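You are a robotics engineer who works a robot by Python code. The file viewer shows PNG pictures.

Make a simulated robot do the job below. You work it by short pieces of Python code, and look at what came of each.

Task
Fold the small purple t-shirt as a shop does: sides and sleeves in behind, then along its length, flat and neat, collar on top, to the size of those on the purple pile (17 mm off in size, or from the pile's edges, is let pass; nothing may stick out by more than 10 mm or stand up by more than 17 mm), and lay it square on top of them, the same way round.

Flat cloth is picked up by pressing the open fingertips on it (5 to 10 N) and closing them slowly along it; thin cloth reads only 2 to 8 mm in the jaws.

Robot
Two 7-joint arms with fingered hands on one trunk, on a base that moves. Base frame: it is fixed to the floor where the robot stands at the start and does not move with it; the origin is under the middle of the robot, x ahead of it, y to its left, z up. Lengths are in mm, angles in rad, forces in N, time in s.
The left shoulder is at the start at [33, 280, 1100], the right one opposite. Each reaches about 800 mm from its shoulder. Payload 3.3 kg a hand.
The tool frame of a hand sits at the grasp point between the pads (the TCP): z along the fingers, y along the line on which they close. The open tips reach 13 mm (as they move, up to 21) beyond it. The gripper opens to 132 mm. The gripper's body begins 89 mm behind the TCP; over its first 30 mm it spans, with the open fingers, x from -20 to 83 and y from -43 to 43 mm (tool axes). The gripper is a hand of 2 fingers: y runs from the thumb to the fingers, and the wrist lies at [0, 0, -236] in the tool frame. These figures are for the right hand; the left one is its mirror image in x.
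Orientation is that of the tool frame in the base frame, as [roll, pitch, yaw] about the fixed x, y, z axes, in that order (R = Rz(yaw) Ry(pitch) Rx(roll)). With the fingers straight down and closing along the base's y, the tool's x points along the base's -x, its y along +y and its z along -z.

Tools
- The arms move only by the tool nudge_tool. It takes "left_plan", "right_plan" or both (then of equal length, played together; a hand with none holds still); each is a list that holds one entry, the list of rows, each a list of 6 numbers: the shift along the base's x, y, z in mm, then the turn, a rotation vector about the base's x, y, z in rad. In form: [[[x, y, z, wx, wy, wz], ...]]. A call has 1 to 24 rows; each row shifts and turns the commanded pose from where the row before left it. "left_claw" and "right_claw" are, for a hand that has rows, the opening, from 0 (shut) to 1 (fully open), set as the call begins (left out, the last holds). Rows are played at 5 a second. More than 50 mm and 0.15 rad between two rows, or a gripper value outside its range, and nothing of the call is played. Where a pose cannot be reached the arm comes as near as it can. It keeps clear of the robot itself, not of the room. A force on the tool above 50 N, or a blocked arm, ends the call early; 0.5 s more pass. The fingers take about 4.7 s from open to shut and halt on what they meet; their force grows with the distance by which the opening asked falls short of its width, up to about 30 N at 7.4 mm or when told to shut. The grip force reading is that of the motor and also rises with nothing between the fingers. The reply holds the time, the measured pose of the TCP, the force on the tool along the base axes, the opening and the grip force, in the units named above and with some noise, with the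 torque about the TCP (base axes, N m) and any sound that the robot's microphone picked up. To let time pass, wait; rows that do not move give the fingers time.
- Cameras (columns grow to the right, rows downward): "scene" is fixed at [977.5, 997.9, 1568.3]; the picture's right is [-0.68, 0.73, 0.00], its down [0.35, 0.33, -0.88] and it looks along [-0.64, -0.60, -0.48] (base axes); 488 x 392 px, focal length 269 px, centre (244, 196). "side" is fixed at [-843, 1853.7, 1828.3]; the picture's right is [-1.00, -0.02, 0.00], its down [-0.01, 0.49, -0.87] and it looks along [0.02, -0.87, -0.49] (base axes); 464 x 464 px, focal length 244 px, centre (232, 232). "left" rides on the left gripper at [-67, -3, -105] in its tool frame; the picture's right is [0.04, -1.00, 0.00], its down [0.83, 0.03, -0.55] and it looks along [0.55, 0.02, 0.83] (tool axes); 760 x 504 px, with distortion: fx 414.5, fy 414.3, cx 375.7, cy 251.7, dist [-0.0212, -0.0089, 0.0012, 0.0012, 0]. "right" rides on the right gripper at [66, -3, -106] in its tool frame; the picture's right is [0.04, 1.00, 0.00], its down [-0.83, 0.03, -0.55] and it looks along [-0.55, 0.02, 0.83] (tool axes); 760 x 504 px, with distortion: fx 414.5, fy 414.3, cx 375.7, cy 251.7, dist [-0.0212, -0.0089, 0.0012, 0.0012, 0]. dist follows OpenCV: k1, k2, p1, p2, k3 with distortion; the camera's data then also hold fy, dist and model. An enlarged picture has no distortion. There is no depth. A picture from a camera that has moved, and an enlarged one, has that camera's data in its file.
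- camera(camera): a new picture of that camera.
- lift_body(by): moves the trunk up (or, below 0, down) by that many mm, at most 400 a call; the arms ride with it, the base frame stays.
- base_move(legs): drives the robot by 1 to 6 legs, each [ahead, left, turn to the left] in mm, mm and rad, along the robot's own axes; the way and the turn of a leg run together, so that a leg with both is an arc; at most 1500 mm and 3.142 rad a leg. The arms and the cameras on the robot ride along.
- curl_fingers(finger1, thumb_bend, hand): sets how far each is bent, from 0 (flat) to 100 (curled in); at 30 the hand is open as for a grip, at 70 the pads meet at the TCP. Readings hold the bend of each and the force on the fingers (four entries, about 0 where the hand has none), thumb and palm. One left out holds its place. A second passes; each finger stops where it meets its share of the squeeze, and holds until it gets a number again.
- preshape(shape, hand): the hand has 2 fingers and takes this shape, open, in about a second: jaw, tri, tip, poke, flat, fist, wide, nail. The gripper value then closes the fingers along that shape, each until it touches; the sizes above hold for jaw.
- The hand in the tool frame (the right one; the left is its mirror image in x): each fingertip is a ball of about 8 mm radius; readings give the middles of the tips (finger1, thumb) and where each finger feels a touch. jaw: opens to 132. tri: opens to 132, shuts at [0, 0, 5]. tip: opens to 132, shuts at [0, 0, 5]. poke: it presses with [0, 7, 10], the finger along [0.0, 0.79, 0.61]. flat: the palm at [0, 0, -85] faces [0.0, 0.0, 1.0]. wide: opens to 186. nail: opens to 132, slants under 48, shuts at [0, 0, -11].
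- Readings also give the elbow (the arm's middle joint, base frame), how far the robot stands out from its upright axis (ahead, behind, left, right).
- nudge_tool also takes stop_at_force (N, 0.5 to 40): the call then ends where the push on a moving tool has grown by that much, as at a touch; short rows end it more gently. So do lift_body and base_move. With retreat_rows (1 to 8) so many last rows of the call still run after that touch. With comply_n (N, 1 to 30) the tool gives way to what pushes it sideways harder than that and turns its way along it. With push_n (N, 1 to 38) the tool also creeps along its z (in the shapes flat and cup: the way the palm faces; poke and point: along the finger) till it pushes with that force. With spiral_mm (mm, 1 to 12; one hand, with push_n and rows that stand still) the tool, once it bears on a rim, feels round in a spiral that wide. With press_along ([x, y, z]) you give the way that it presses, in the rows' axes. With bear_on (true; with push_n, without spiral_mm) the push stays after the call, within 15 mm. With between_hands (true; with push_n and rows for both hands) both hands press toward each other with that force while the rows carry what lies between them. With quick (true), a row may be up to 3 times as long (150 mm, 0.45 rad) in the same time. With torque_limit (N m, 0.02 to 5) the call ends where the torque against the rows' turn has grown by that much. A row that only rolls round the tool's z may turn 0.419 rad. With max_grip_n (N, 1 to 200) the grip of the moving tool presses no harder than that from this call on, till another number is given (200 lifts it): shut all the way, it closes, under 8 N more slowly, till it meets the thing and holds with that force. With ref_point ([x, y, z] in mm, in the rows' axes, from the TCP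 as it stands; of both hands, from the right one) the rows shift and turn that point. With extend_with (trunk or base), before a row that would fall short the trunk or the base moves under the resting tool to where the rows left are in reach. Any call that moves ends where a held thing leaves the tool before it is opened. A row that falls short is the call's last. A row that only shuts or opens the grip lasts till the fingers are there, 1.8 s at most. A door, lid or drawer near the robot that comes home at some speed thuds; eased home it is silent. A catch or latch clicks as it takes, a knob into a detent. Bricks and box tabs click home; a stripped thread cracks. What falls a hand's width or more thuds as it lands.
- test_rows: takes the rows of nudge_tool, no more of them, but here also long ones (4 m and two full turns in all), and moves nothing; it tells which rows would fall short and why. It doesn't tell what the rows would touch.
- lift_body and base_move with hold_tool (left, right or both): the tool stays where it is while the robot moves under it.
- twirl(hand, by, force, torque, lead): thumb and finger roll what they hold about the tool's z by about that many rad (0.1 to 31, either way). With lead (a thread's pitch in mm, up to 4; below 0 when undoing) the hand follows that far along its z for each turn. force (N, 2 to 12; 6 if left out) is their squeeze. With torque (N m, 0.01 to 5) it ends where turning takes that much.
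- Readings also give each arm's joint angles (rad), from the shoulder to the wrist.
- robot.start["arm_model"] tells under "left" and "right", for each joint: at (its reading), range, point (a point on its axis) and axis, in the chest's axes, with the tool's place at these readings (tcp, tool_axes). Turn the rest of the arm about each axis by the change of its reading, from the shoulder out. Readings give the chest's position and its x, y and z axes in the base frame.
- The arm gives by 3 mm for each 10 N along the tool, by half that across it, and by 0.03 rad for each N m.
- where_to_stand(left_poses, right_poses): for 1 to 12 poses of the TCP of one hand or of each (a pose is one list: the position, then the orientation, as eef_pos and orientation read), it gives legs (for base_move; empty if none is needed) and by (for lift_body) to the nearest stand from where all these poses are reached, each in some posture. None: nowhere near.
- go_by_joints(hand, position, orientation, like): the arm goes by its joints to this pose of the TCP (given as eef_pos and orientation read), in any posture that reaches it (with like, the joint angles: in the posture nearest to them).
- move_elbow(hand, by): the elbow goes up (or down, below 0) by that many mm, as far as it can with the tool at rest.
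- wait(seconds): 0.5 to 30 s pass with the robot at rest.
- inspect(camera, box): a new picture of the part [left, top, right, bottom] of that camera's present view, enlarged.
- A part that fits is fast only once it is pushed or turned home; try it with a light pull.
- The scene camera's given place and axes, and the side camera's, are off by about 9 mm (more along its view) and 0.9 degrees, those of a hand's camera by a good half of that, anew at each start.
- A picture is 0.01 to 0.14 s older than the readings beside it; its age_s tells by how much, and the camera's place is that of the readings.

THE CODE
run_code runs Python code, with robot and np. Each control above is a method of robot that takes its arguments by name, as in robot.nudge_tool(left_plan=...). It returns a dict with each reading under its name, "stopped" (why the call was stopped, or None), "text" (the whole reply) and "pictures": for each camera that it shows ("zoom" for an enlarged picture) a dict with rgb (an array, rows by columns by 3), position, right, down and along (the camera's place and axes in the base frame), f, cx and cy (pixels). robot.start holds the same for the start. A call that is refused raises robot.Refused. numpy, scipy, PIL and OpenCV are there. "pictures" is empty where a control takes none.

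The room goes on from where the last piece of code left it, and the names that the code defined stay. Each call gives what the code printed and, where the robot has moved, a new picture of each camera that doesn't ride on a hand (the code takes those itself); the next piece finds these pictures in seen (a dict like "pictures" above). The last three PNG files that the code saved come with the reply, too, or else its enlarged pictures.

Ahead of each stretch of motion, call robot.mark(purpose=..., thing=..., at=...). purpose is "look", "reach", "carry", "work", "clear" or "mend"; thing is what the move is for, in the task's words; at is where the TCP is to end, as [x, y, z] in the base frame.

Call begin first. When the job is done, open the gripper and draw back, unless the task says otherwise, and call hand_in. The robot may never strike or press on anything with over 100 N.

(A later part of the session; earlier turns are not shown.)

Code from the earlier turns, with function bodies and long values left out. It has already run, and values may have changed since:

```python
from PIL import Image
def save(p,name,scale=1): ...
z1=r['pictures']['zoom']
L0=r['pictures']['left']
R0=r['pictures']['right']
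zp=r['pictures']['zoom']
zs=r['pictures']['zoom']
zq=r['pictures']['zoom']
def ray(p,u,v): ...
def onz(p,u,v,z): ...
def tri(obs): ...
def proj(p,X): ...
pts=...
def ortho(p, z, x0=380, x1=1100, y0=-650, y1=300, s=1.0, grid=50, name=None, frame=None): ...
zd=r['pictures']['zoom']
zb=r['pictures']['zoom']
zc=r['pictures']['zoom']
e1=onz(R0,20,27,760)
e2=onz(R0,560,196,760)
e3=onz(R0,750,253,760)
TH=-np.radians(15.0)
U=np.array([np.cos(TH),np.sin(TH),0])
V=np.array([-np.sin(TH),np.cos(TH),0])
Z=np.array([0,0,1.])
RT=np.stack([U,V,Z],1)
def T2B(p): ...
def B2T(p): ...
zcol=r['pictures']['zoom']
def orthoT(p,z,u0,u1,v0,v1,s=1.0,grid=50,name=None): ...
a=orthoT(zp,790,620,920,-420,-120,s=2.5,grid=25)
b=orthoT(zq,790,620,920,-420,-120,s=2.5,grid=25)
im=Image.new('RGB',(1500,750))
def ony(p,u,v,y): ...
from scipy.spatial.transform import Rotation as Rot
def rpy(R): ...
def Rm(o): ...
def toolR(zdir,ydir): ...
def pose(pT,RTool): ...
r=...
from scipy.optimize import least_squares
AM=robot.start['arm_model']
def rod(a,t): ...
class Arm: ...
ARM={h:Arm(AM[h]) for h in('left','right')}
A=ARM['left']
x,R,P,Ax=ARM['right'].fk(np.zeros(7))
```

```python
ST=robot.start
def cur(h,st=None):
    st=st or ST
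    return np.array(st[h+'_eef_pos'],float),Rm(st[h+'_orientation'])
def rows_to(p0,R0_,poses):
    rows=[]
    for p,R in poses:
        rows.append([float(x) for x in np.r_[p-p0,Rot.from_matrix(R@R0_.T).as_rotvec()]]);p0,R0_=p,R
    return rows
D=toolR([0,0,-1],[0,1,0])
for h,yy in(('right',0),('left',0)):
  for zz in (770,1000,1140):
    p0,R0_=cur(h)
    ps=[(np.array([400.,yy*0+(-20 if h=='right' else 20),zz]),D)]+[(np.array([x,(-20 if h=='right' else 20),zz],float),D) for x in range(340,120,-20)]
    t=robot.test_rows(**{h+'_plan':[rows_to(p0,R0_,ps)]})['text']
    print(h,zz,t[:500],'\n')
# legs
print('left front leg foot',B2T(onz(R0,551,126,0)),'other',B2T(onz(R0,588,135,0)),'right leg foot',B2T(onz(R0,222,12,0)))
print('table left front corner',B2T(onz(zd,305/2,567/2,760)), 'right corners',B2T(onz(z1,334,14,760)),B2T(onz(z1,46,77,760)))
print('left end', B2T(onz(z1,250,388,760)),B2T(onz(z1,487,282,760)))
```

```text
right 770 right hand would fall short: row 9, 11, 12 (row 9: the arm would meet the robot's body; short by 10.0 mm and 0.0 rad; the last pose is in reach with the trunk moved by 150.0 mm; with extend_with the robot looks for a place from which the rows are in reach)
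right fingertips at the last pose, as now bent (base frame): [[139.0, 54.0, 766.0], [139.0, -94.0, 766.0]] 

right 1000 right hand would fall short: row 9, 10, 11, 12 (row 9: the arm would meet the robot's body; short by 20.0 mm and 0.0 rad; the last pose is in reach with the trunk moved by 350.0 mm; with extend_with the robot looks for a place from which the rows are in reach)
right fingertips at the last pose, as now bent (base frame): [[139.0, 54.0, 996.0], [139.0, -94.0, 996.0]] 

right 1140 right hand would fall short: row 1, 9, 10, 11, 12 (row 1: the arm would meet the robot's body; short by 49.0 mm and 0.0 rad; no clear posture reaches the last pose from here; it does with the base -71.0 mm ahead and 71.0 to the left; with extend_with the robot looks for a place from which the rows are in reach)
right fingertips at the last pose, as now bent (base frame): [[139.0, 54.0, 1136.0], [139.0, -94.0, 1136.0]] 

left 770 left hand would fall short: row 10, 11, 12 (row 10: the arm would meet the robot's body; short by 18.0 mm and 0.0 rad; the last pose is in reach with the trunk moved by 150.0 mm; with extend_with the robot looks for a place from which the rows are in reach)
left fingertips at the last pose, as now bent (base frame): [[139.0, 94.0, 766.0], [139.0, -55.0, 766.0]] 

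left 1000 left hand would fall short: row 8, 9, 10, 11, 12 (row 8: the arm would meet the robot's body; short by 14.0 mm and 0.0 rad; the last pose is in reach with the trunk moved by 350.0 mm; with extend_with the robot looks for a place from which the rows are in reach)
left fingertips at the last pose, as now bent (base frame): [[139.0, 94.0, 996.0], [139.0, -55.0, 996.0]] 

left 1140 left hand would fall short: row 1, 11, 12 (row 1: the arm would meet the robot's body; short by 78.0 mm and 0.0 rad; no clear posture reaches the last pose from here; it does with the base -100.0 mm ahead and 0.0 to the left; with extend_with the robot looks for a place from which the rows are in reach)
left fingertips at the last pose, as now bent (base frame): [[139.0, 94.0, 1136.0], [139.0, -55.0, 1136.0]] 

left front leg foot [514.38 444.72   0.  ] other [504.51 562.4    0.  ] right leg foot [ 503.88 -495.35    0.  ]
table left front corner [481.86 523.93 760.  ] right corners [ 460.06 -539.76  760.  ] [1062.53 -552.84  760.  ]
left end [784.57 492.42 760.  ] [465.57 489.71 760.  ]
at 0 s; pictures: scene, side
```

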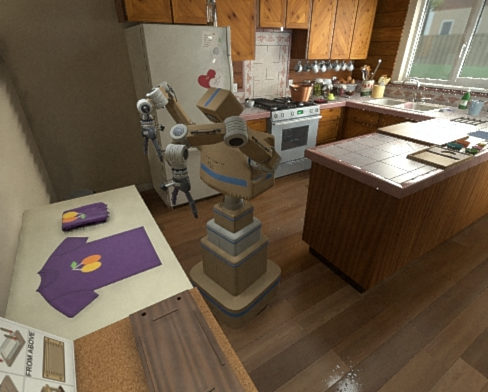

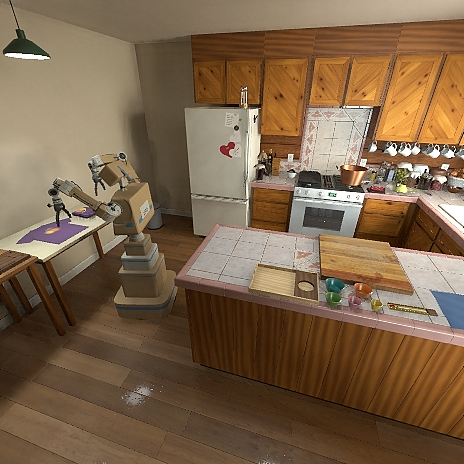

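```python
def Rz(a): return Rot.from_euler('z',a).as_matrix()
CH_R=np.array(ST['chest axes']).T; CH_p=np.array(ST['chest position'])
bx,by_,bh=ST['robot x, y, heading']
CHL_R=Rz(-bh)@CH_R; CHL_p=Rz(-bh)@(CH_p-np.array([bx,by_,0]))
def chest_of(stand):
    u,v,h,l=stand; R=Rz(np.radians(h))
    return R@CHL_p+np.array([u,v,l]),R@CHL_R
def ori(tilt=0,roll=0,yaw=0,flip=False):
    # table frame. tilt>0: fingers point away(+u); roll>0: fingers point to +v ; yaw about z
    R=D@(Rz(np.pi) if flip else np.eye(3))
    return Rz(np.radians(yaw))@Rot.from_euler('x',roll,degrees=True).as_matrix()@Rot.from_euler('y',-tilt,degrees=True).as_matrix()@R
print(ori(30,0)[:,2],ori(0,30)[:,2])
def track(h,stand,path,q=None,marg=0.06):
    cp,cR=chest_of(stand);A=ARM[h];q=np.array(ST[h+'_joint angles']) if q is None else q;out=[]
    for p,R in path:
        q,e,ea,P=A.ik(cR.T@(np.array(p,float)-cp),cR.T@R,q,iters=40,marg=marg);out.append((e+300*ea,q,P@cR.T+cp))
    return out
import itertools,time
t0=time.time();res=[]
for ur,vr,hd in [(320,v,0) for v in(-40,20,80)]+[(305,v,-12) for v in(0,60,120)]+[(295,v,-25) for v in(40,100,160)]:
  for lift in (0,-60):
    for tl in (35,45):
        st=(ur,vr,hd,lift)
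        far=[([933,46,770],ori(tl)),([910,0,950],ori(tl+5,-10)),([890,-115,1140],ori(tl+15,-25)),([890,60,960],ori(tl+5,-25)),([890,235,780],ori(tl,-30))]
        near=[([539,46,770],ori(0)),([516,0,950],ori(0,0)),([496,-115,1140],ori(0,0)),([496,60,960],ori(0,0)),([496,235,780],ori(0,-10))]
        a=track('left',st,far);b=track('right',st,near)
        print(st,tl,np.round([x[0] for x in a]),np.round([x[0] for x in b]))
print(time.time()-t0)
```

```text
[ 0.5   0.   -0.87] [ 0.    0.5  -0.87]
(320, -40, 0, 0) 35 [0. 0. 0. 0. 0.] [ 58.   0.   0.  39. 307.]
(320, -40, 0, 0) 45 [0. 0. 0. 0. 0.] [ 58.   0.   0.  39. 307.]
(320, -40, 0, -60) 35 [0. 0. 0. 0. 0.] [ 54.   0.  66.  20. 305.]
(320, -40, 0, -60) 45 [0. 0. 0. 0. 0.] [ 54.   0.  66.  20. 305.]
(320, 20, 0, 0) 35 [ 0.  0. 32.  0.  0.] [  4.   0.   6.   0. 249.]
(320, 20, 0, 0) 45 [ 0.  0. 30.  0.  0.] [  4.   0.   6.   0. 249.]
(320, 20, 0, -60) 35 [ 0.  0. 64.  0.  0.] [  0.   0.  75.   0. 242.]
(320, 20, 0, -60) 45 [ 0.  0. 44.  0.  0.] [  0.   0.  75.   0. 242.]
(320, 80, 0, 0) 35 [21. 16. 90.  0.  0.] [  0.   0.  27.   0. 186.]
(320, 80, 0, 0) 45 [ 0.  0. 92.  0.  0.] [  0.   0.  27.   0. 186.]
(320, 80, 0, -60) 35 [ 16.  28. 108.   0.   0.] [  0.   0.  94.   0. 186.]
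(320, 80, 0, -60) 45 [  0.   8. 103.   0.   0.] [  0.   0.  94.   0. 186.]
(305, 0, -12, 0) 35 [0. 0. 0. 0. 0.] [ 65.   0.   2.  38. 314.]
(305, 0, -12, 0) 45 [0. 0. 0. 0. 0.] [ 65.   0.   2.  38. 314.]
(305, 0, -12, -60) 35 [0. 0. 0. 0. 0.] [ 62.   0.  69.  19. 305.]
(305, 0, -12, -60) 45 [0. 0. 0. 0. 0.] [ 62.   0.  69.  19. 305.]
(305, 60, -12, 0) 35 [ 0.  0. 13.  0.  0.] [  8.   0.  10.   0. 255.]
(305, 60, -12, 0) 45 [0. 0. 8. 4. 0.] [  8.   0.  10.   0. 255.]
(305, 60, -12, -60) 35 [ 0.  0. 36.  0.  0.] [  2.   0.  79.   0. 247.]
(305, 60, -12, -60) 45 [  0.   0.  25.  32. 193.] [  2.   0.  79.   0. 247.]
(305, 120, -12, 0) 35 [  0.   0. 121.   0.   0.] [  0.   0.  31.   0. 191.]
(305, 120, -12, 0) 45 [ 0.  0. 64.  0.  0.] [  0.   0.  31.   0. 191.]
(305, 120, -12, -60) 35 [  0.   0. 163.  30. 158.] [  0.   0.  99.   0. 189.]
(305, 120, -12, -60) 45 [  0.   0. 133.   0.   0.] [  0.   0.  99.   0. 189.]
(295, 40, -25, 0) 35 [0. 0. 0. 0. 0.] [ 79.   8.   3.  42. 330.]
(295, 40, -25, 0) 45 [0. 0. 0. 0. 0.] [ 79.   8.   3.  42. 330.]
(295, 40, -25, -60) 35 [0. 0. 0. 0. 0.] [ 82.   0.  70.  23. 299.]
(295, 40, -25, -60) 45 [0. 0. 0. 0. 0.] [ 82.   0.  70.  23. 299.]
(295, 100, -25, 0) 35 [0. 0. 0. 0. 0.] [ 22.   0.   5.   0. 263.]
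(295, 100, -25, 0) 45 [0. 0. 0. 0. 0.] [ 22.   0.   5.   0. 263.]
(295, 100, -25, -60) 35 [ 0.  0. 12.  0.  0.] [ 17.   0.  74.   0. 248.]
(295, 100, -25, -60) 45 [0. 0. 0. 0. 0.] [ 17.   0.  74.   0. 248.]
(295, 160, -25, 0) 35 [  0.   0.  16.  10. 174.] [  0.   0.  12.   0. 197.]
(295, 160, -25, 0) 45 [0. 0. 7. 0. 0.] [  0.   0.  12.   0. 197.]
(295, 160, -25, -60) 35 [ 0.  0. 92.  0.  0.] [  0.   0.  81.   0. 193.]
(295, 160, -25, -60) 45 [  0.   0.  28.   6. 146.] [  0.   0.  81.   0. 193.]
1.8845100402832031
at 0 s; pictures: none, as the robot has not moved
```

```python
from scipy.spatial.transform import Slerp
def stand_now(st=None):
    st=st or ST; x,y,h=st['robot x, y, heading']; p=B2T([x,y,0]); return (p[0],p[1],np.degrees(h-TH),0)
def virt(stand,p,R):
    # table-frame pose as it would stand to the robot at 'stand', put in the present base frame
    u,v,h,l=stand; x,y,hh=ST['robot x, y, heading']
    M=Rz(hh)@Rz(np.radians(h)).T
    return M@(np.array(p,float)-np.array([u,v,l]))+np.array([x,y,0]),M@R
def vtest(seq,n=600):
    # seq: list of (stand,(pL,RL),(pR,RR))
    pl=[virt(s,*a) for s,a,b in seq]; pr=[virt(s,*b) for s,a,b in seq]
    t=robot.test_rows(left_plan=[rows_to(*cur('left'),pl)],right_plan=[rows_to(*cur('right'),pr)])['text']
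    return '\n'.join(l[:n] for l in t.split('\n') if 'fingertips' not in l)
def pair(c,ang,Lh,tl,tr,rl,rr):
    # c centre, ang: direction right hand -> left hand (deg from +u), tilt along that line, roll about it
    d=np.array([np.cos(np.radians(ang)),np.sin(np.radians(ang)),0]);c=np.array(c,float)
    return (c+d*Lh/2,ori(tl,rl,ang)),(c-d*Lh/2,ori(tr,rr,ang))
print(stand_now())
SB=(220,115,0,0)
for SA in [(290,100,-22,0),(290,120,-25,0),(305,70,-12,0)]:
  for tl in (25,32):
    seq=[(SA,*pair([735,46,860],0,392,tl,0,0,0)),(SA,*pair([735,46,768],0,392,tl,0,0,0)),(SA,*pair([735,46,850],0,394,tl,0,0,0)),
     (SA,*pair([735,46,980],15,394,tl,0,-5,-5)),(SA,*pair([750,30,1080],40,394,tl-5,0,-20,-20)),(SA,*pair([790,0,1140],90+SA[2],394,15,0,-45,-45)),
     (SB,*pair([870,120,1120],90,394,10,0,-55,-55)),(SB,*pair([690,120,950],90,394,10,0,-42,-42)),(SB,*pair([510,120,778],90,394,10,0,-30,-30))]
    print(SA,tl,vtest(seq))
# table apron and trunk boxes
for nm,px in (('apron bottom',(520,512)),('top underside',(520,488))):
    o,d=ray(zd,px[0]/2,px[1]/2)
    for uu in (458,490,510):
        t=(uu-o@U)/(d@U);print(nm,uu,B2T(o+t*d))
r=robot.inspect(camera='left',box=[320,80,620,500]); save(r['pictures']['zoom'],'z1.png')
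for nm,(a,b),z in [('low',((385,224),(573,219)),472),('grey',((408,290),(580,283)),603),('top',((443,365),(585,361)),722),('base',((347,160),(565,160)),190)]:
    print(nm,onz(L0,*a,z),onz(L0,*b,z))
print(onz(L0,482,212,472),onz(L0,495,273,603),onz(L0,517,354,722),onz(L0,455,119,190))
```

```text
(np.float64(-2.1477001612104085), np.float64(2.2197711633267034), np.float64(15.114591559026163), 0)
(290, 100, -22, 0) 25 left hand would fall short: row 9 (row 9: the arm would meet the robot's body; short by 93.0 mm and 0.07 rad; the last pose is in reach with the trunk moved by 50.0 mm; with extend_with the robot looks for a place from which the rows are in reach)
right hand would fall short: row 1, 2, 3, 4, 9 (row 1: the arm would meet the robot's body; short by 50.0 mm and 0.052 rad; the last pose is in reach with the trunk moved by 50.0 mm; with extend_with the robot looks for a place from which the rows are in reach)
(290, 100, -22, 0) 32 left hand would fall short: row 9 (row 9: the arm would meet the robot's body; short by 94.0 mm and 0.07 rad; the last pose is in reach with the trunk moved by 50.0 mm; with extend_with the robot looks for a place from which the rows are in reach)
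right hand would fall short: row 1, 2, 3, 4, 9 (row 1: the arm would meet the robot's body; short by 50.0 mm and 0.052 rad; the last pose is in reach with the trunk moved by 50.0 mm; with extend_with the robot looks for a place from which the rows are in reach)
(290, 120, -25, 0) 25 left hand would fall short: row 9 (row 9: the arm would meet the robot's body; short by 94.0 mm and 0.07 rad; the last pose is in reach with the trunk moved by 50.0 mm; with extend_with the robot looks for a place from which the rows are in reach)
right hand would fall short: row 1, 2, 3, 4, 5, 6, 7, 9 (row 1: the arm would meet the robot's body; short by 45.0 mm and 0.052 rad; the last pose is in reach with the trunk moved by 50.0 mm; with extend_with the robot looks for a place from which the rows are in reach)
(290, 120, -25, 0) 32 left hand would fall short: row 9 (row 9: the arm would meet the robot's body; short by 94.0 mm and 0.07 rad; the last pose is in reach with the trunk moved by 50.0 mm; with extend_with the robot looks for a place from which the rows are in reach)
right hand would fall short: row 1, 2, 3, 4, 5, 6, 7, 9 (row 1: the arm would meet the robot's body; short by 45.0 mm and 0.052 rad; the last pose is in reach with the trunk moved by 50.0 mm; with extend_with the robot looks for a place from which the rows are in reach)
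(305, 70, -12, 0) 25 left hand would fall short: row 9 (row 9: the arm would meet the robot's body; short by 93.0 mm and 0.07 rad; the last pose is in reach with the trunk moved by 50.0 mm; with extend_with the robot looks for a place from which the rows are in reach)
right hand would fall short: row 1, 2, 3, 4, 9 (row 1: the arm would meet the robot's body; short by 33.0 mm and 0.017 rad; the last pose is in reach with the trunk moved by 50.0 mm; with extend_with the robot looks for a place from which the rows are in reach)
(305, 70, -12, 0) 32 left hand would fall short: row 9 (row 9: the arm would meet the robot's body; short by 94.0 mm and 0.07 rad; the last pose is in reach with the trunk moved by 50.0 mm; with extend_with the robot looks for a place from which the rows are in reach)
right hand would fall short: row 1, 2, 3, 4, 9 (row 1: the arm would meet the robot's body; short by 33.0 mm and 0.017 rad; the last pose is in reach with the trunk moved by 50.0 mm; with extend_with the robot looks for a place from which the rows are in reach)
apron bottom 458 [458.   300.33 690.22]
apron bottom 490 [490.   277.1  669.43]
apron bottom 510 [510.   262.58 656.44]
top underside 458 [458.   289.96 717.2 ]
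top underside 490 [490.   266.54 696.91]
top underside 510 [510.   251.9  684.22]
low [166.18 171.16 472.  ] [ 162.77 -152.13  472.  ]
grey [124.75 140.1  603.  ] [ 127.05 -118.67  603.  ]
top [ 92.42 101.75 722.  ] [ 91.25 -85.12 722.  ]
base [176.7  252.26 190.  ] [ 156.58 -247.15  190.  ]
[182.71   6.09 472.  ] [151.37  11.91 603.  ] [109.01   6.98 722.  ] [259.96  11.28 190.  ]
at 0 s; pictures: scene, side, z1.png
```

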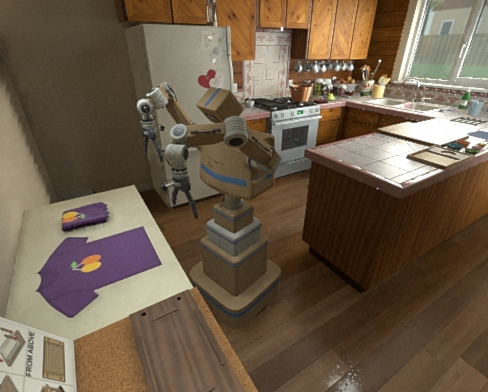

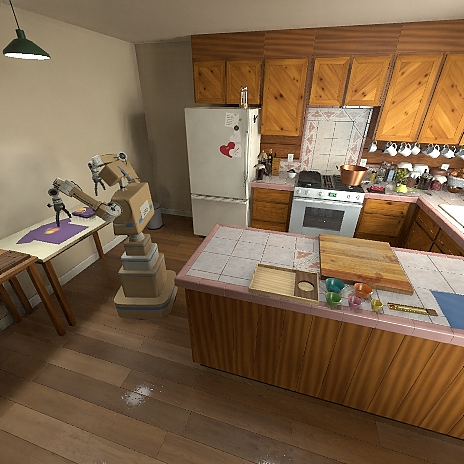

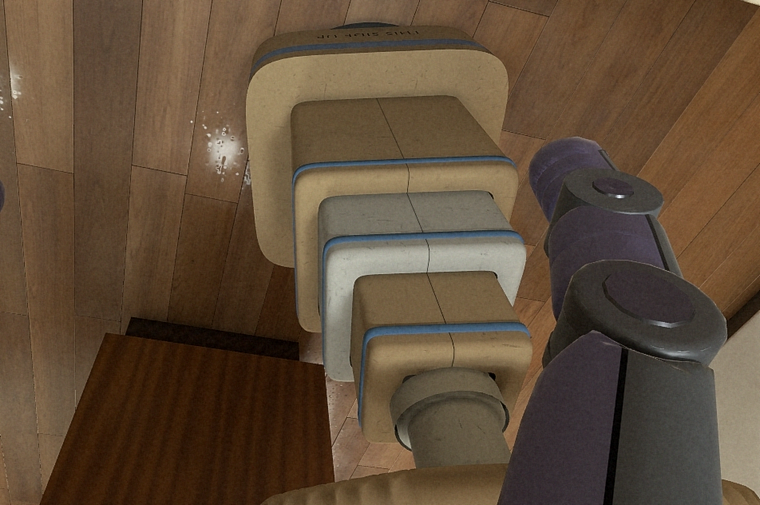

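```python
import re
def fails(t,h):
    for l in t.split('\n'):
        if l.startswith(h+' hand would fall short'):
            m=re.search(r'short: row ([0-9, ]+)',l); return [int(x) for x in m.group(1).replace(' ','').strip(',').split(',')]
    return []
def reach1(h,stand,poses):
    pl=[virt(stand,*a) for a in poses]
    t=robot.test_rows(**{h+'_plan':[rows_to(*cur(h),pl)]})['text']; return fails(t,h),t
t0=time.time()
for lift in (0,70):
  print('lift',lift,'   y=',list(range(-400,161,40)))
  for x in (200,240,280,320,360,420,480,540):
    ys=list(range(-400,161,40))
    f,t=reach1('right',(0,0,0,lift),[([x,y,768],ori()) for y in ys])
    print(x,' '.join('x' if i+1 in f else '.' for i in range(len(ys))))
print(time.time()-t0)
```

```text
lift 0    y= [-400, -360, -320, -280, -240, -200, -160, -120, -80, -40, 0, 40, 80, 120, 160]
200 x x x x x x x x x x x x x x x
240 . . . x . . . . . . x x x x x
280 . . . . . . . . . . . x x x x
320 . . . . . . . . . . . x x x x
360 . . . . . . . . . . . x x x x
420 . . . . . . . . . . x x x x x
480 . . . . . . . . . x x x x x x
540 . . . . . . . x x x x x x x x
lift 70    y= [-400, -360, -320, -280, -240, -200, -160, -120, -80, -40, 0, 40, 80, 120, 160]
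200 x x x x x x x x x x x x x x x
240 . . . . . . . . . . . x x x x
280 . . . . . . . . . . . x x x x
320 . . . . . . . . . . . x x x x
360 . . . . . . . . . . . x x x x
420 . . . . . . . . . . x x x x x
480 . . . . . . . . . x x x x x x
540 x . . . . . x x x x x x x x x
4.92570161819458
at 0 s; pictures: scene, side
```

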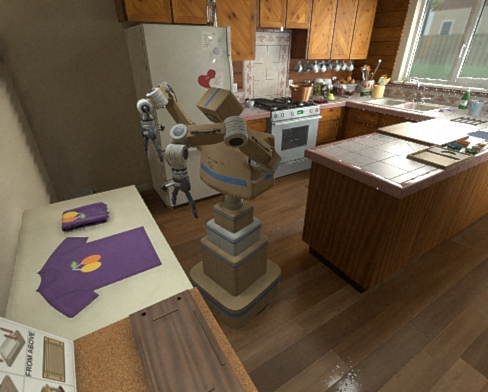

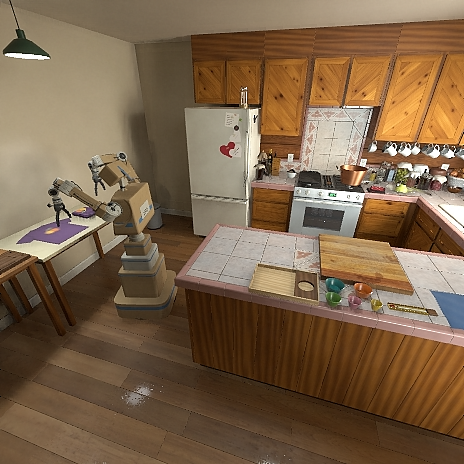

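```python
r=robot.inspect(camera='side',box=[0,240,110,350]); zl=r['pictures']['zoom']; save(zl,'z1.png',1.5)
r=robot.inspect(camera='right',box=[520,90,760,280]); zl2=r['pictures']['zoom']; save(zl2,'z2.png')
for SA in [(290,165,-22,0),(280,165,-22,0),(285,140,-15,0),(280,120,-10,0),(280,100,-5,0),(285,140,-15,50)]:
  for tl,tr in ((35,0),(42,0),(42,-8)):
    seq=[(SA,*pair([735,46,860],0,392,tl,tr,0,0)),(SA,*pair([735,46,768],0,392,tl,tr,0,0)),(SA,*pair([735,46,850],0,394,tl,tr,0,0)),
     (SA,*pair([735,46,980],15,394,tl,tr,-5,-5)),(SA,*pair([735,60,1080],45,394,tl-10,0,-20,-20)),(SA,*pair([740,80,1130],90,394,15,0,-25,-25))]
    print(SA,tl,tr,vtest(seq,130))
```

```text
(290, 165, -22, 0) 35 0 left hand would fall short: row 2 (row 2: the arm would meet the robot's body; short by 33.0 mm and 0.0 rad; another posture of th
(290, 165, -22, 0) 42 0 every row is in reach
(290, 165, -22, 0) 42 -8 every row is in reach
(280, 165, -22, 0) 35 0 left hand would fall short: row 1, 2, 3 (row 1: the arm would meet the robot's body; short by 6.0 mm and 0.017 rad; another postur
(280, 165, -22, 0) 42 0 every row is in reach
(280, 165, -22, 0) 42 -8 every row is in reach
(285, 140, -15, 0) 35 0 left hand would fall short: row 1, 2, 3, 4 (row 1: the arm would meet the robot's body; short by 40.0 mm and 0.105 rad; another po
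(285, 140, -15, 0) 42 0 left hand would fall short: row 1 (row 1: the arm would meet the robot's body; short by 18.0 mm and 0.052 rad; another posture of 
(285, 140, -15, 0) 42 -8 left hand would fall short: row 1 (row 1: the arm would meet the robot's body; short by 18.0 mm and 0.052 rad; another posture of 
(280, 120, -10, 0) 35 0 left hand would fall short: row 1, 2, 3, 4, 5 (row 1: the arm would meet the robot's body; short by 71.0 mm and 0.157 rad; another
(280, 120, -10, 0) 42 0 left hand would fall short: row 1, 2, 5, 6 (row 1: the arm would meet the robot's body; short by 45.0 mm and 0.122 rad; another po
(280, 120, -10, 0) 42 -8 left hand would fall short: row 1, 2, 5, 6 (row 1: the arm would meet the robot's body; short by 45.0 mm and 0.122 rad; another po
(280, 100, -5, 0) 35 0 left hand would fall short: row 1, 2, 3, 4, 5 (row 1: the arm would meet the robot's body; short by 102.0 mm and 0.209 rad; anothe
(280, 100, -5, 0) 42 0 left hand would fall short: row 1, 2, 3, 5, 6 (row 1: the arm would meet the robot's body; short by 72.0 mm and 0.192 rad; another
(280, 100, -5, 0) 42 -8 left hand would fall short: row 1, 2, 3, 5, 6 (row 1: the arm would meet the robot's body; short by 72.0 mm and 0.192 rad; another
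(285, 140, -15, 50) 35 0 left hand would fall short: row 1, 2, 3, 4 (row 1: the arm would meet the robot's body; short by 40.0 mm and 0.087 rad; another po
(285, 140, -15, 50) 42 0 left hand would fall short: row 1, 2, 5, 6 (row 1: the arm would meet the robot's body; short by 19.0 mm and 0.052 rad; another po
(285, 140, -15, 50) 42 -8 left hand would fall short: row 1, 2, 5, 6 (row 1: the arm would meet the robot's body; short by 19.0 mm and 0.052 rad; another po
at 0 s; pictures: scene, side, z1.png, z2.png
```

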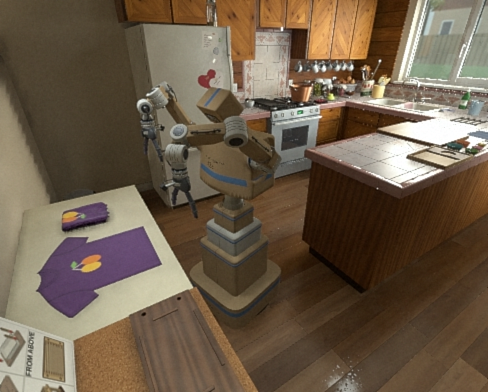

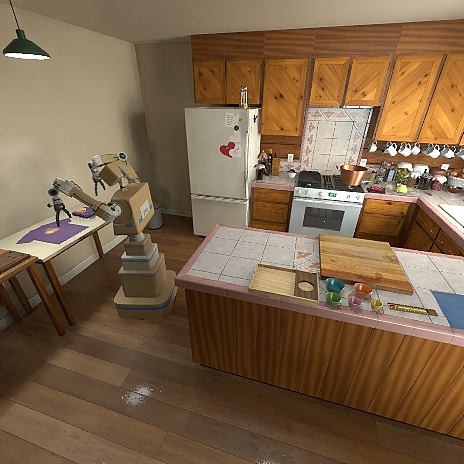

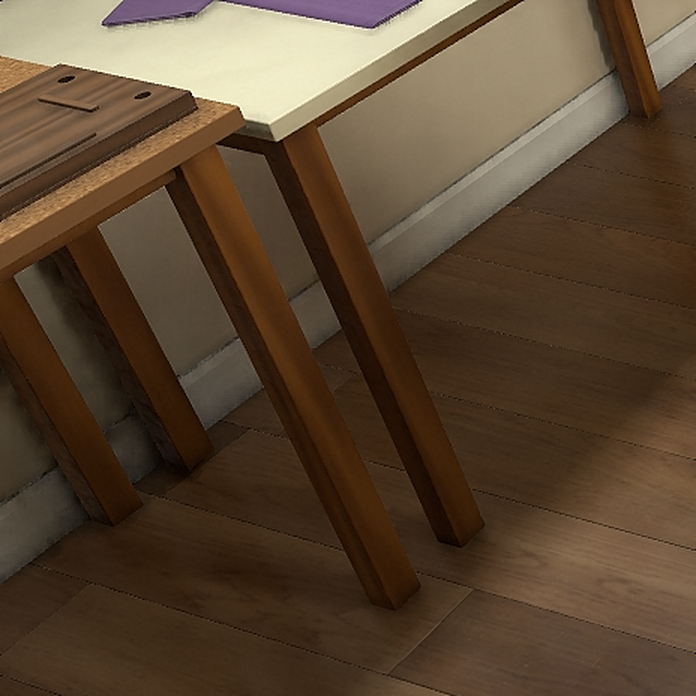

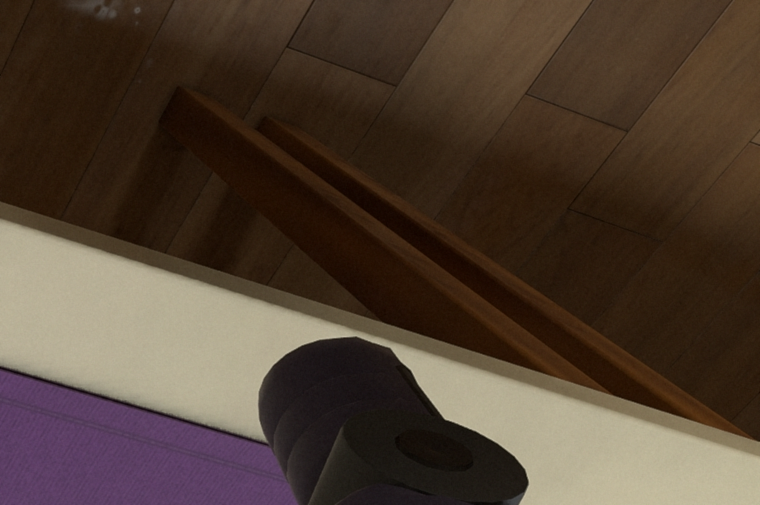

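```python
print('leg',B2T(onz(zl2,178,87,0)),B2T(onz(zl2,160,122,0)),B2T(onz(zl,485/1.5,524/1.5,0)))
for SA in [(290,180,-26,0),(290,200,-30,0),(295,180,-26,0),(290,200,-30,-50)]:
  for tl in (28,32,36,40):
    seq=[(SA,*pair([735,46,840],0,392,tl,0,0,0)),(SA,*pair([735,46,764],0,392,tl,0,0,0)),(SA,*pair([735,46,850],0,394,tl,0,0,0))]
    print(SA,tl,vtest(seq,110))
SA=(290,200,-30,0)
pre=[(SA,*pair([735,46,850],0,394,36,0,0,0)),(SA,*pair([735,60,980],15,394,36,0,-5,-5)),(SA,*pair([720,70,1080],40,394,33,5,-15,-15)),(SA,*pair([700,90,1130],60,394,30,10,-15,-15))]
print(vtest(pre))
for nm,SB,way in [('A',(170,10,0,0),[(870,1120,-65),(690,950,-45),(510,778,-25)]),('A2',(200,10,0,0),[(870,1120,-65),(690,950,-40),(510,778,-15)]),
                  ('B',(320,10,0,0),[(620,1130,0),(520,1120,25),(680,950,15),(760,870,5),(850,778,0)])]:
    seq=pre+[(SB,*pair([u,120,z],90,394,30,10,ro,ro)) for u,z,ro in way]
    print(nm,vtest(seq,200))
```

```text
leg [495.13 437.96   0.  ] [535.63 439.05   0.  ] [515.95 466.23   0.  ]
(290, 180, -26, 0) 28 left hand would fall short: row 2 (row 2: the arm would meet the robot's body; short by 43.0 mm and 0.0 rad; a
(290, 180, -26, 0) 32 every row is in reach
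(290, 180, -26, 0) 36 every row is in reach
(290, 180, -26, 0) 40 every row is in reach
(290, 200, -30, 0) 28 every row is in reach
(290, 200, -30, 0) 32 every row is in reach
(290, 200, -30, 0) 36 every row is in reach
(290, 200, -30, 0) 40 every row is in reach
(295, 180, -26, 0) 28 left hand would fall short: row 2 (row 2: the arm would meet the robot's body; short by 19.0 mm and 0.0 rad; a
(295, 180, -26, 0) 32 every row is in reach
(295, 180, -26, 0) 36 every row is in reach
(295, 180, -26, 0) 40 every row is in reach
(290, 200, -30, -50) 28 every row is in reach
(290, 200, -30, -50) 32 every row is in reach
(290, 200, -30, -50) 36 every row is in reach
(290, 200, -30, -50) 40 every row is in reach
every row is in reach
A every row is in reach
A2 every row is in reach
B left hand would fall short: row 5, 6, 7, 9 (row 5: joint 1, 3, 5 at its end (1 is at the shoulder); short by 63.0 mm and 0.14 rad; another posture of the arm reaches the last pose; with extend_with th
right hand would fall short: row 6 (row 6: the arm would meet the robot's body; short by 15.0 mm and 0.07 rad; another posture of the arm reaches the last pose; with extend_with the robot looks for a
at 0 s; pictures: scene, side
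```

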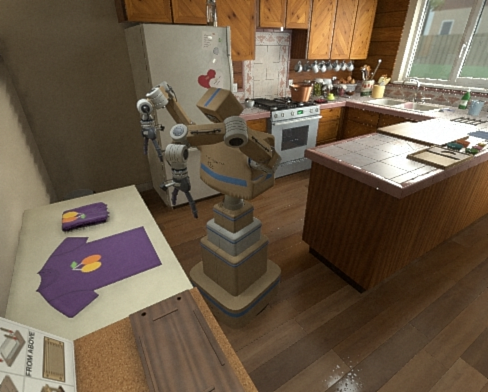

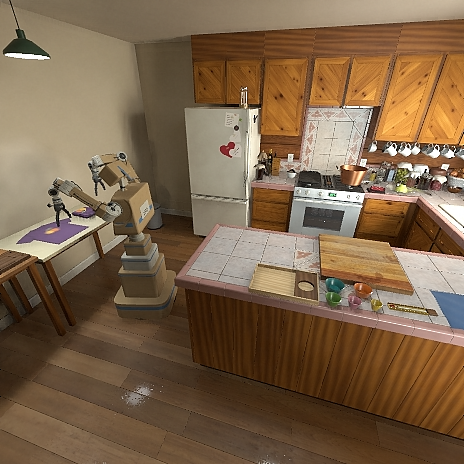

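```python
print('island',onz(L0,247,346,0),onz(L0,389,367,0))
def upd(r):
    global ST
    ST={**ST,**{k:v for k,v in r.items() if k not in('pictures',)}}
    return r
def show(r=None):
    r=r or ST
    print('t',r.get('time'),'stopped',r.get('stopped'),'stand',np.round(stand_now(),1),'chest',ST['chest position'])
    for h in('left','right'):
        p,R=cur(h); print(' ',h,'T',B2T(p),'zdir',RT.T@R[:,2],'F',B2T(ST[h+'_force']),'gap',ST[h+'_finger_gap'],'gf',ST[h+'_gripper_force'],'tips',ST[h+'_fingertips'],'ff',ST[h+'_finger forces'])
def leg_to(stand,arc=True):
    u,v,h,_=stand_now(); d=Rz(-np.radians(h))@np.array([stand[0]-u,stand[1]-v,0]); th=np.radians(stand[2]-h)
    if arc and abs(th)>1e-3: d=Rz(-th/2)@d*(th/2)/np.sin(th/2)
    return [float(d[0]),float(d[1]),float(th)]
robot.mark(purpose='reach',thing='small purple t-shirt',at=[float(x) for x in T2B([931,46,770])])
lg=leg_to((150,95,-28)); print(lg)
r=upd(robot.base_move(legs=[lg])); show()
s=stand_now()
if abs(s[0]-150)<70 and abs(s[1]-95)<80 and not r['stopped']:
    lg=leg_to((288,190,-28)); print(lg)
    r=upd(robot.base_move(legs=[lg])); show(); print(r['text'])
```

```text
island [-607.45  702.43    0.  ] [-745.01  173.43    0.  ]
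[144.15307074612005, 111.88791502231473, -0.7524915783575618]
t 2.4 stopped None stand [154.5  94.8 -28.4   0. ] chest [183.9, 37.5, 1099.9]
  left T [635.94  30.64 988.7 ] zdir [-0.  0. -1.] F [-0.17 -0.15  0.  ] gap 131.8 gf 0.0 tips [[0.4, 73.2, 4.5], [0.5, -74.9, 4.1]] ff [0.0, 0.0, 0.0, 0.0, 0.0, 0.0]
  right T [ 350.1  -266.47 1085.9 ] zdir [ 0.  0. -1.] F [ 0.12 -0.07 -0.3 ] gap 131.8 gf 0.0 tips [[0.0, 74.2, 5.2], [-0.1, -73.7, 4.8]] ff [0.0, 0.0, 0.0, 0.0, 0.1, 0.1]
[72.69350510638832, 146.93628325602216, 0.006508421642438364]
t 4.3 stopped None stand [287.9 188.1 -27.6   0. ] chest [338.6, 94.0, 1099.9]
  left T [771.6 129.  987.8] zdir [-0.  0. -1.] F [-0.44  0.09  0.4 ] gap 131.8 gf 0.0 tips [[0.4, 73.2, 4.5], [0.5, -74.9, 4.1]] ff [0.0, 0.1, 0.1, 0.0, 0.0, 0.0]
  right T [ 488.47 -170.48 1085.5 ] zdir [-0.  0. -1.] F [ 0.22 -0.04 -0.4 ] gap 131.8 gf 0.0 tips [[0.0, 74.2, 5.2], [-0.1, -73.7, 4.8]] ff [0.0, 0.0, 0.0, 0.0, 0.0, 0.1]
time: 4.3
left_eef_pos: [778.7, -75.1, 987.8]
left_orientation: [-3.14, -0.004, 2.393]
left_force: [-0.4, 0.2, 0.4]
left_torque: [-0.03, -0.07, 0.0]
left_finger_gap: 131.8
left_gripper_force: 0.0
left_shape: jaw
left_bend: [30.0, 30.0]
left_finger forces: [0.0, 0.1, 0.1, 0.0, 0.0, 0.0]
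left_fingertips: [[0.4, 73.2, 4.5], [0.5, -74.9, 4.1]]
left_joint angles: [2.381, 0.094, -2.217, 1.276, -1.293, 0.867, -2.087]
left_elbow: [709.0, 139.0, 1286.0]
right_eef_pos: [427.7, -291.1, 1085.5]
right_orientation: [3.14, -0.002, 2.395]
right_force: [0.2, -0.1, -0.4]
right_torque: [0.01, 0.03, 0.0]
right_finger_gap: 131.8
right_gripper_force: 0.0
right_shape: jaw
right_bend: [30.0, 30.0]
right_finger forces: [0.0, 0.0, 0.0, 0.0, 0.0, 0.1]
right_fingertips: [[0.0, 74.2, 5.2], [-0.1, -73.7, 4.8]]
right_joint angles: [2.815, 0.321, -2.199, 1.714, -1.34, 1.058, 1.147]
right_elbow: [202.0, -257.0, 1356.0]
trunk travel left (down, up): [-382.0, 379.0]
robot x, y, heading: [326.8, 107.2, -0.744]
stands out: [550.0, 300.0, 360.0, 420.0]
chest position: [338.6, 94.0, 1099.9]
chest axes: [[0.7323, -0.6779, -0.0642], [0.6793, 0.7339, -0.0001], [0.0472, -0.0436, 0.9979]]
at 4 s; pictures: scene, side
```

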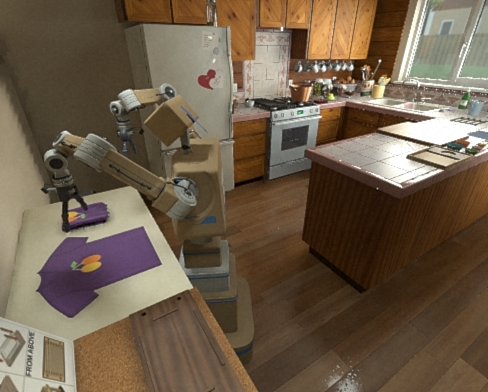

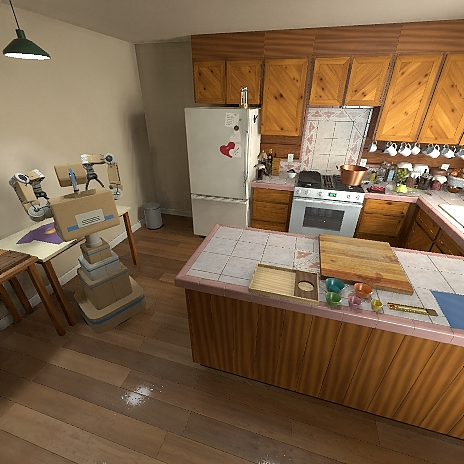

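```python
def cam(h): return robot.camera(camera=h)['pictures'][h]
L1=cam('left');R1=cam('right');save(L1,'l.png');save(R1,'r.png')
orthoT(R1,790,600,940,-440,-100,s=2.5,grid=25,name='o1.png')
```

```text
at 4 s; pictures: l.png, r.png, o1.png
```

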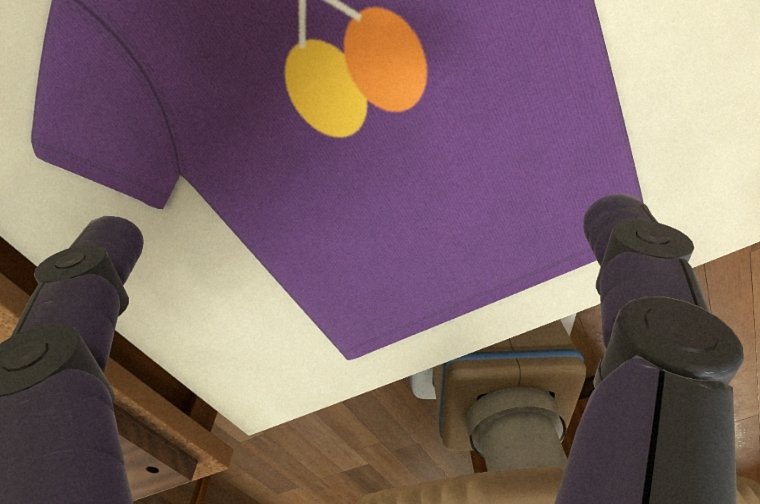

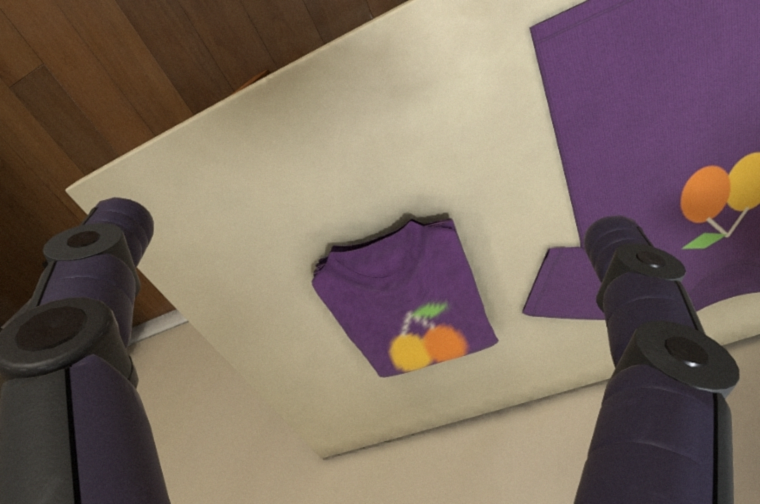

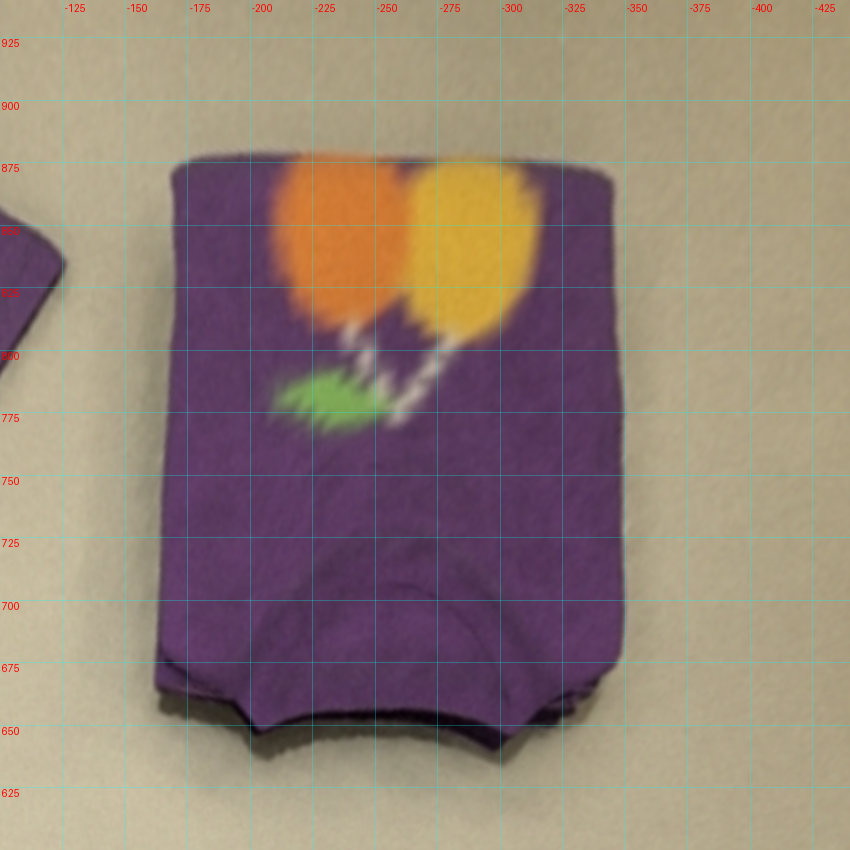

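```python
from scipy.interpolate import PchipInterpolator, CubicSpline
from scipy.spatial.transform import RotationSpline
def curT(h):
    p,R=cur(h); return B2T(p),RT.T@R
def ease(n,k=0.6):
    t=np.arange(1,n+1)/n; return (1-k)*t+k*(0.5-0.5*np.cos(np.pi*t))
def spline(ways,n,knots=None,k=0.8):
    P=np.array([w[0] for w in ways],float); Rs=Rot.from_matrix(np.array([w[1] for w in ways]))
    kn=np.linspace(0,1,len(ways)) if knots is None else np.array(knots,float)
    s=np.clip(ease(n,k),0,1)
    pp=PchipInterpolator(kn,P)(s); rv=(Rs*Rs[0].inv()).as_rotvec()
    rr=(Rot.from_rotvec(PchipInterpolator(kn,rv)(s))*Rs[0]).as_matrix()
    return list(zip(pp,rr))
def mkrows(h,poses):
    return rows_to(*cur(h),[(T2B(p),RT@R) for p,R in poses])
def plan(L=None,R=None,n=12,knots=None,k=0.8,hold=0):
    kw={}
    for h,w in(('left',L),('right',R)):
        if w is not None:
            kw[h+'_plan']=[mkrows(h,spline([curT(h)]+list(w),n,knots,k))+[[0.]*6]*hold]
    return kw
def chk(kw):
    for k_,v in kw.items():
        a=np.array(v[0]); print(k_,'max step',np.linalg.norm(a[:,:3],axis=1).max().round(1),np.linalg.norm(a[:,3:],axis=1).max().round(3))
    t=robot.test_rows(**kw)['text']; t='\n'.join(l for l in t.split('\n') if 'fingertips' not in l); print(t); return 'every row is in reach' in t
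def go(kw,**o):
    if not chk(kw): print('NOT MOVED'); return None
    r=upd(robot.nudge_tool(**kw,**o)); show(r); return r
kw=plan(L=[([931,46,825],ori(32))],R=[([539,46,825],ori(0))],n=15)
r=go(kw,left_claw=44/132,right_claw=44/132)
if r:
    L2=cam('left');R2=cam('right');save(L2,'l.png');save(R2,'r.png'); print(r['text'])
```

```text
left_plan max step 23.5 0.072
right_plan max step 33.2 0.047
every row is in reach
t 8.2 stopped None stand [287.6 187.9 -27.6   0. ] chest [338.7, 93.8, 1100.5]
  left T [931.    44.89 824.6 ] zdir [ 0.53  0.   -0.85] F [-0.57  0.98 -0.6 ] gap 43.7 gf 0.1 tips [[0.0, 29.9, 4.8], [-0.1, -30.9, 5.2]] ff [0.1, 0.0, 0.0, 0.0, 0.1, 0.0]
  right T [537.71  47.18 826.2 ] zdir [ 0.    0.01 -1.  ] F [-0.03  0.1  -0.3 ] gap 44.0 gf 0.1 tips [[-0.5, 29.7, 3.8], [-0.3, -30.0, 5.2]] ff [0.1, 0.0, 0.0, 0.1, 0.0, 0.0]
time: 8.2
left_eef_pos: [910.9, -197.6, 824.6]
left_orientation: [3.14, 0.557, 2.882]
left_force: [-0.3, 1.1, -0.6]
left_torque: [-0.17, -0.09, -0.08]
left_finger_gap: 43.7
left_gripper_force: 0.1
left_shape: jaw
left_bend: [57.0, 57.0]
left_finger forces: [0.1, 0.0, 0.0, 0.0, 0.1, 0.0]
left_fingertips: [[0.0, 29.9, 4.8], [-0.1, -30.9, 5.2]]
left_joint angles: [1.765, -0.227, -2.328, 0.586, -1.094, 0.162, -1.707]
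left_elbow: [686.0, 36.0, 1118.0]
right_eef_pos: [531.6, -93.6, 826.2]
right_orientation: [3.136, 0.0, 2.878]
right_force: [0.0, 0.1, -0.3]
right_torque: [-0.02, 0.01, 0.0]
right_finger_gap: 44.0
right_gripper_force: 0.1
right_shape: jaw
right_bend: [57.0, 57.0]
right_finger forces: [0.1, 0.0, 0.0, 0.1, 0.0, 0.0]
right_fingertips: [[-0.5, 29.7, 3.8], [-0.3, -30.0, 5.2]]
right_joint angles: [2.169, -0.222, -1.983, 1.852, -0.915, 0.361, 1.602]
right_elbow: [399.0, -223.0, 1233.0]
left joints allow a turn about the tool's z of: [1.396, -6.283]
right joints allow a turn about the tool's z of: [1.571, -0.175]
trunk travel left (down, up): [-382.0, 379.0]
robot x, y, heading: [326.4, 107.1, -0.744]
stands out: [670.0, 300.0, 340.0, 340.0]
chest position: [338.7, 93.8, 1100.5]
chest axes: [[0.7322, -0.6781, -0.0643], [0.6795, 0.7337, -0.0003], [0.0474, -0.0435, 0.9979]]
at 8 s; pictures: scene, side, l.png, r.png
```

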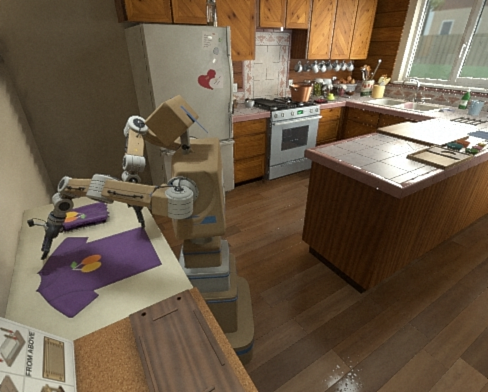

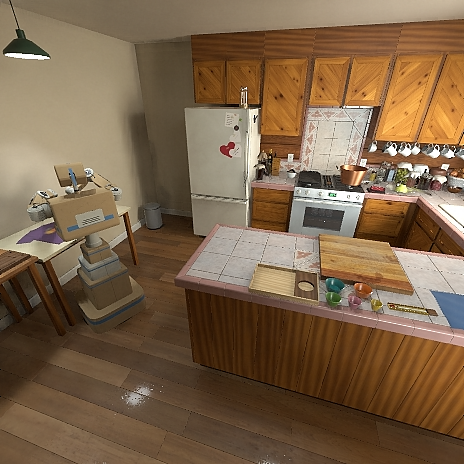

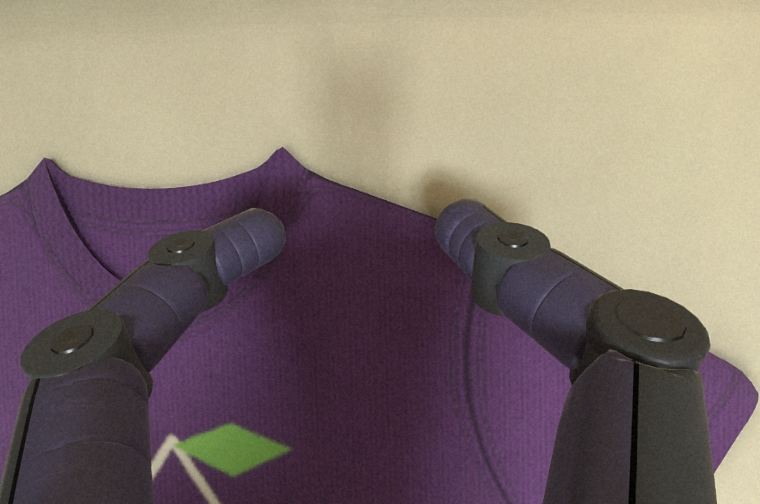

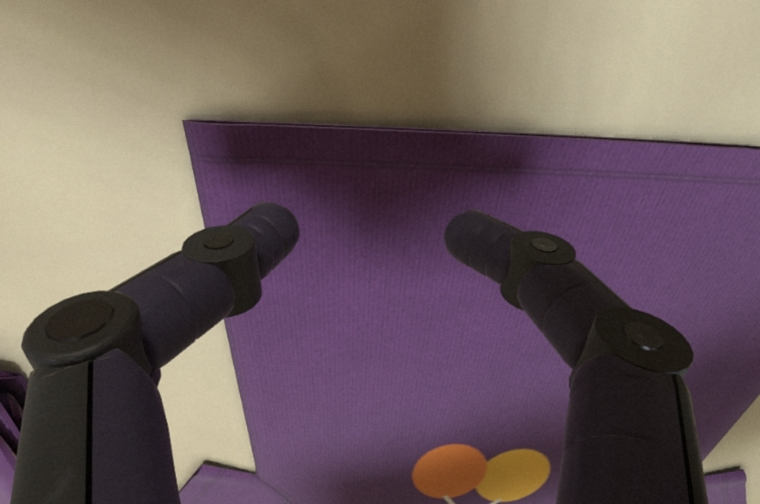

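```python
def corr(p,x):
    Rc=np.stack([p['right'],p['down'],p['along']],1).astype(float); Rc=Rot.from_matrix(Rc).as_matrix()
    Rn=Rc@Rot.from_rotvec(x[3:6]).as_matrix(); q=dict(p); q['position']=np.array(p['position'])+Rc@x[:3]
    q['right'],q['down'],q['along']=Rn[:,0],Rn[:,1],Rn[:,2]; return q
VW={'zs':(zs,'right'),'R1':(R1,'right'),'R2':(R2,'right'),'L1':(L1,'left'),'L2':(L2,'left'),'z1':(z1,'scene')}
OB={'hemR':{'zs':(325,34),'R1':(530,28),'R2':(184,120),'z1':(358,121)},
'slRout':{'zs':(84,338),'R1':(523,313),'L2':(759,397),'z1':(160,150)},
'slRlow':{'zs':(173,280),'R1':(548,248),'R2':(203,462),'z1':(214,149)},
'pitR':{'zs':(211,300),'R1':(581,248),'R2':(257,472),'z1':(212,163)},
'colR':{'zs':(267,449),'L2':(283,148),'z1':(79,243)},'colL':{'zs':(369,467),'L2':(46,158),'z1':(76,290)},
'stem':{'zs':(367,385),'R1':(727,236),'L2':(173,437),'z1':(173,233)},'leaf':{'zs':(315,371),'R1':(682,248),'L2':(292,449)},
'hemL':{'L1':(349,359),'z1':(406,221)},'pitL':{'L1':(181,175),'zs':(566,377),'z1':(227,288)},
'slLlow':{'L1':(163,208),'zs':(609,376),'R2':(745,467),'z1':(242,301)},'slLout':{'L1':(33,150),'zs':(607,443),'z1':(170,361)}}
CN=['left','right','scene']
def bundle(zprior=(763,10)):
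    names=list(OB)
    X0=np.array([onz(VW[list(OB[k])[0]][0],*list(OB[k].values())[0],763)[:2] for k in names])
    def res(x):
        c={n:x[6*i:6*i+6] for i,n in enumerate(CN)}; z=x[18]; P=x[19:].reshape(-1,2); out=[]
        V_={k:corr(p,c[n]) for k,(p,n) in VW.items()}
        for k,Pk in zip(names,P):
            for v,uv in OB[k].items():
                X=np.r_[Pk,z]; d=np.linalg.norm(X-V_[v]['position']); sig=np.hypot(1.2,1.0*V_[v]['f']/d)
                out+=list((proj(V_[v],X)[0]-uv)/sig)
        for n in CN:
            a,b=(6,0.011) if n=='scene' else (3,0.006)
            out+=list(c[n][:3]/a)+list(c[n][3:]/b)
        out.append((z-zprior[0])/zprior[1]); return np.array(out)
    s=least_squares(res,np.r_[np.zeros(18),763,X0.ravel()],x_scale='jac',loss='soft_l1')
    return {n:s.x[6*i:6*i+6] for i,n in enumerate(CN)},s.x[18],{k:B2T(np.r_[p,s.x[18]]) for k,p in zip(names,s.x[19:].reshape(-1,2))},s
CC,zc_,SH,s=bundle()
np.set_printoptions(precision=3); print(CC,zc_,np.sqrt(np.mean(s.fun**2))); np.set_printoptions(precision=1)
for k,v in SH.items(): print(k,v)
a=orthoT(corr(L2,CC['left']),zc_,850,1010,-60,220,s=3,grid=20); b=orthoT(corr(R2,CC['right']),zc_,490,650,-60,220,s=3,grid=20)
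im=Image.new('RGB',(840,960)); im.paste(a,(0,0)); im.paste(b,(0,480)); im.save('o1.png')
```

```text
{'left': array([ 3.242, -0.218,  5.215, -0.003,  0.007, -0.005]), 'right': array([0.078, 1.576, 2.18 , 0.004, 0.002, 0.002]), 'scene': array([ 0.997,  0.1  ,  0.616,  0.005,  0.   , -0.001])} 766.311627606863 0.5666531119123854
hemR [522.3 -29.4 766.3]
slRout [ 859.5 -124.   766.3]
slRlow [769.6 -68.9 766.3]
pitR [782.3 -31.8 766.3]
colR [973.6  81.2 766.3]
colL [973.3 188.5 766.3]
stem [847.9 135.4 766.3]
leaf [842.   82.3 766.3]
hemL [525.6 301.1 766.3]
pitL [786.7 304.6 766.3]
slLlow [771.8 341.3 766.3]
slLout [864.7 396.6 766.3]
at 8 s; pictures: o1.png
```

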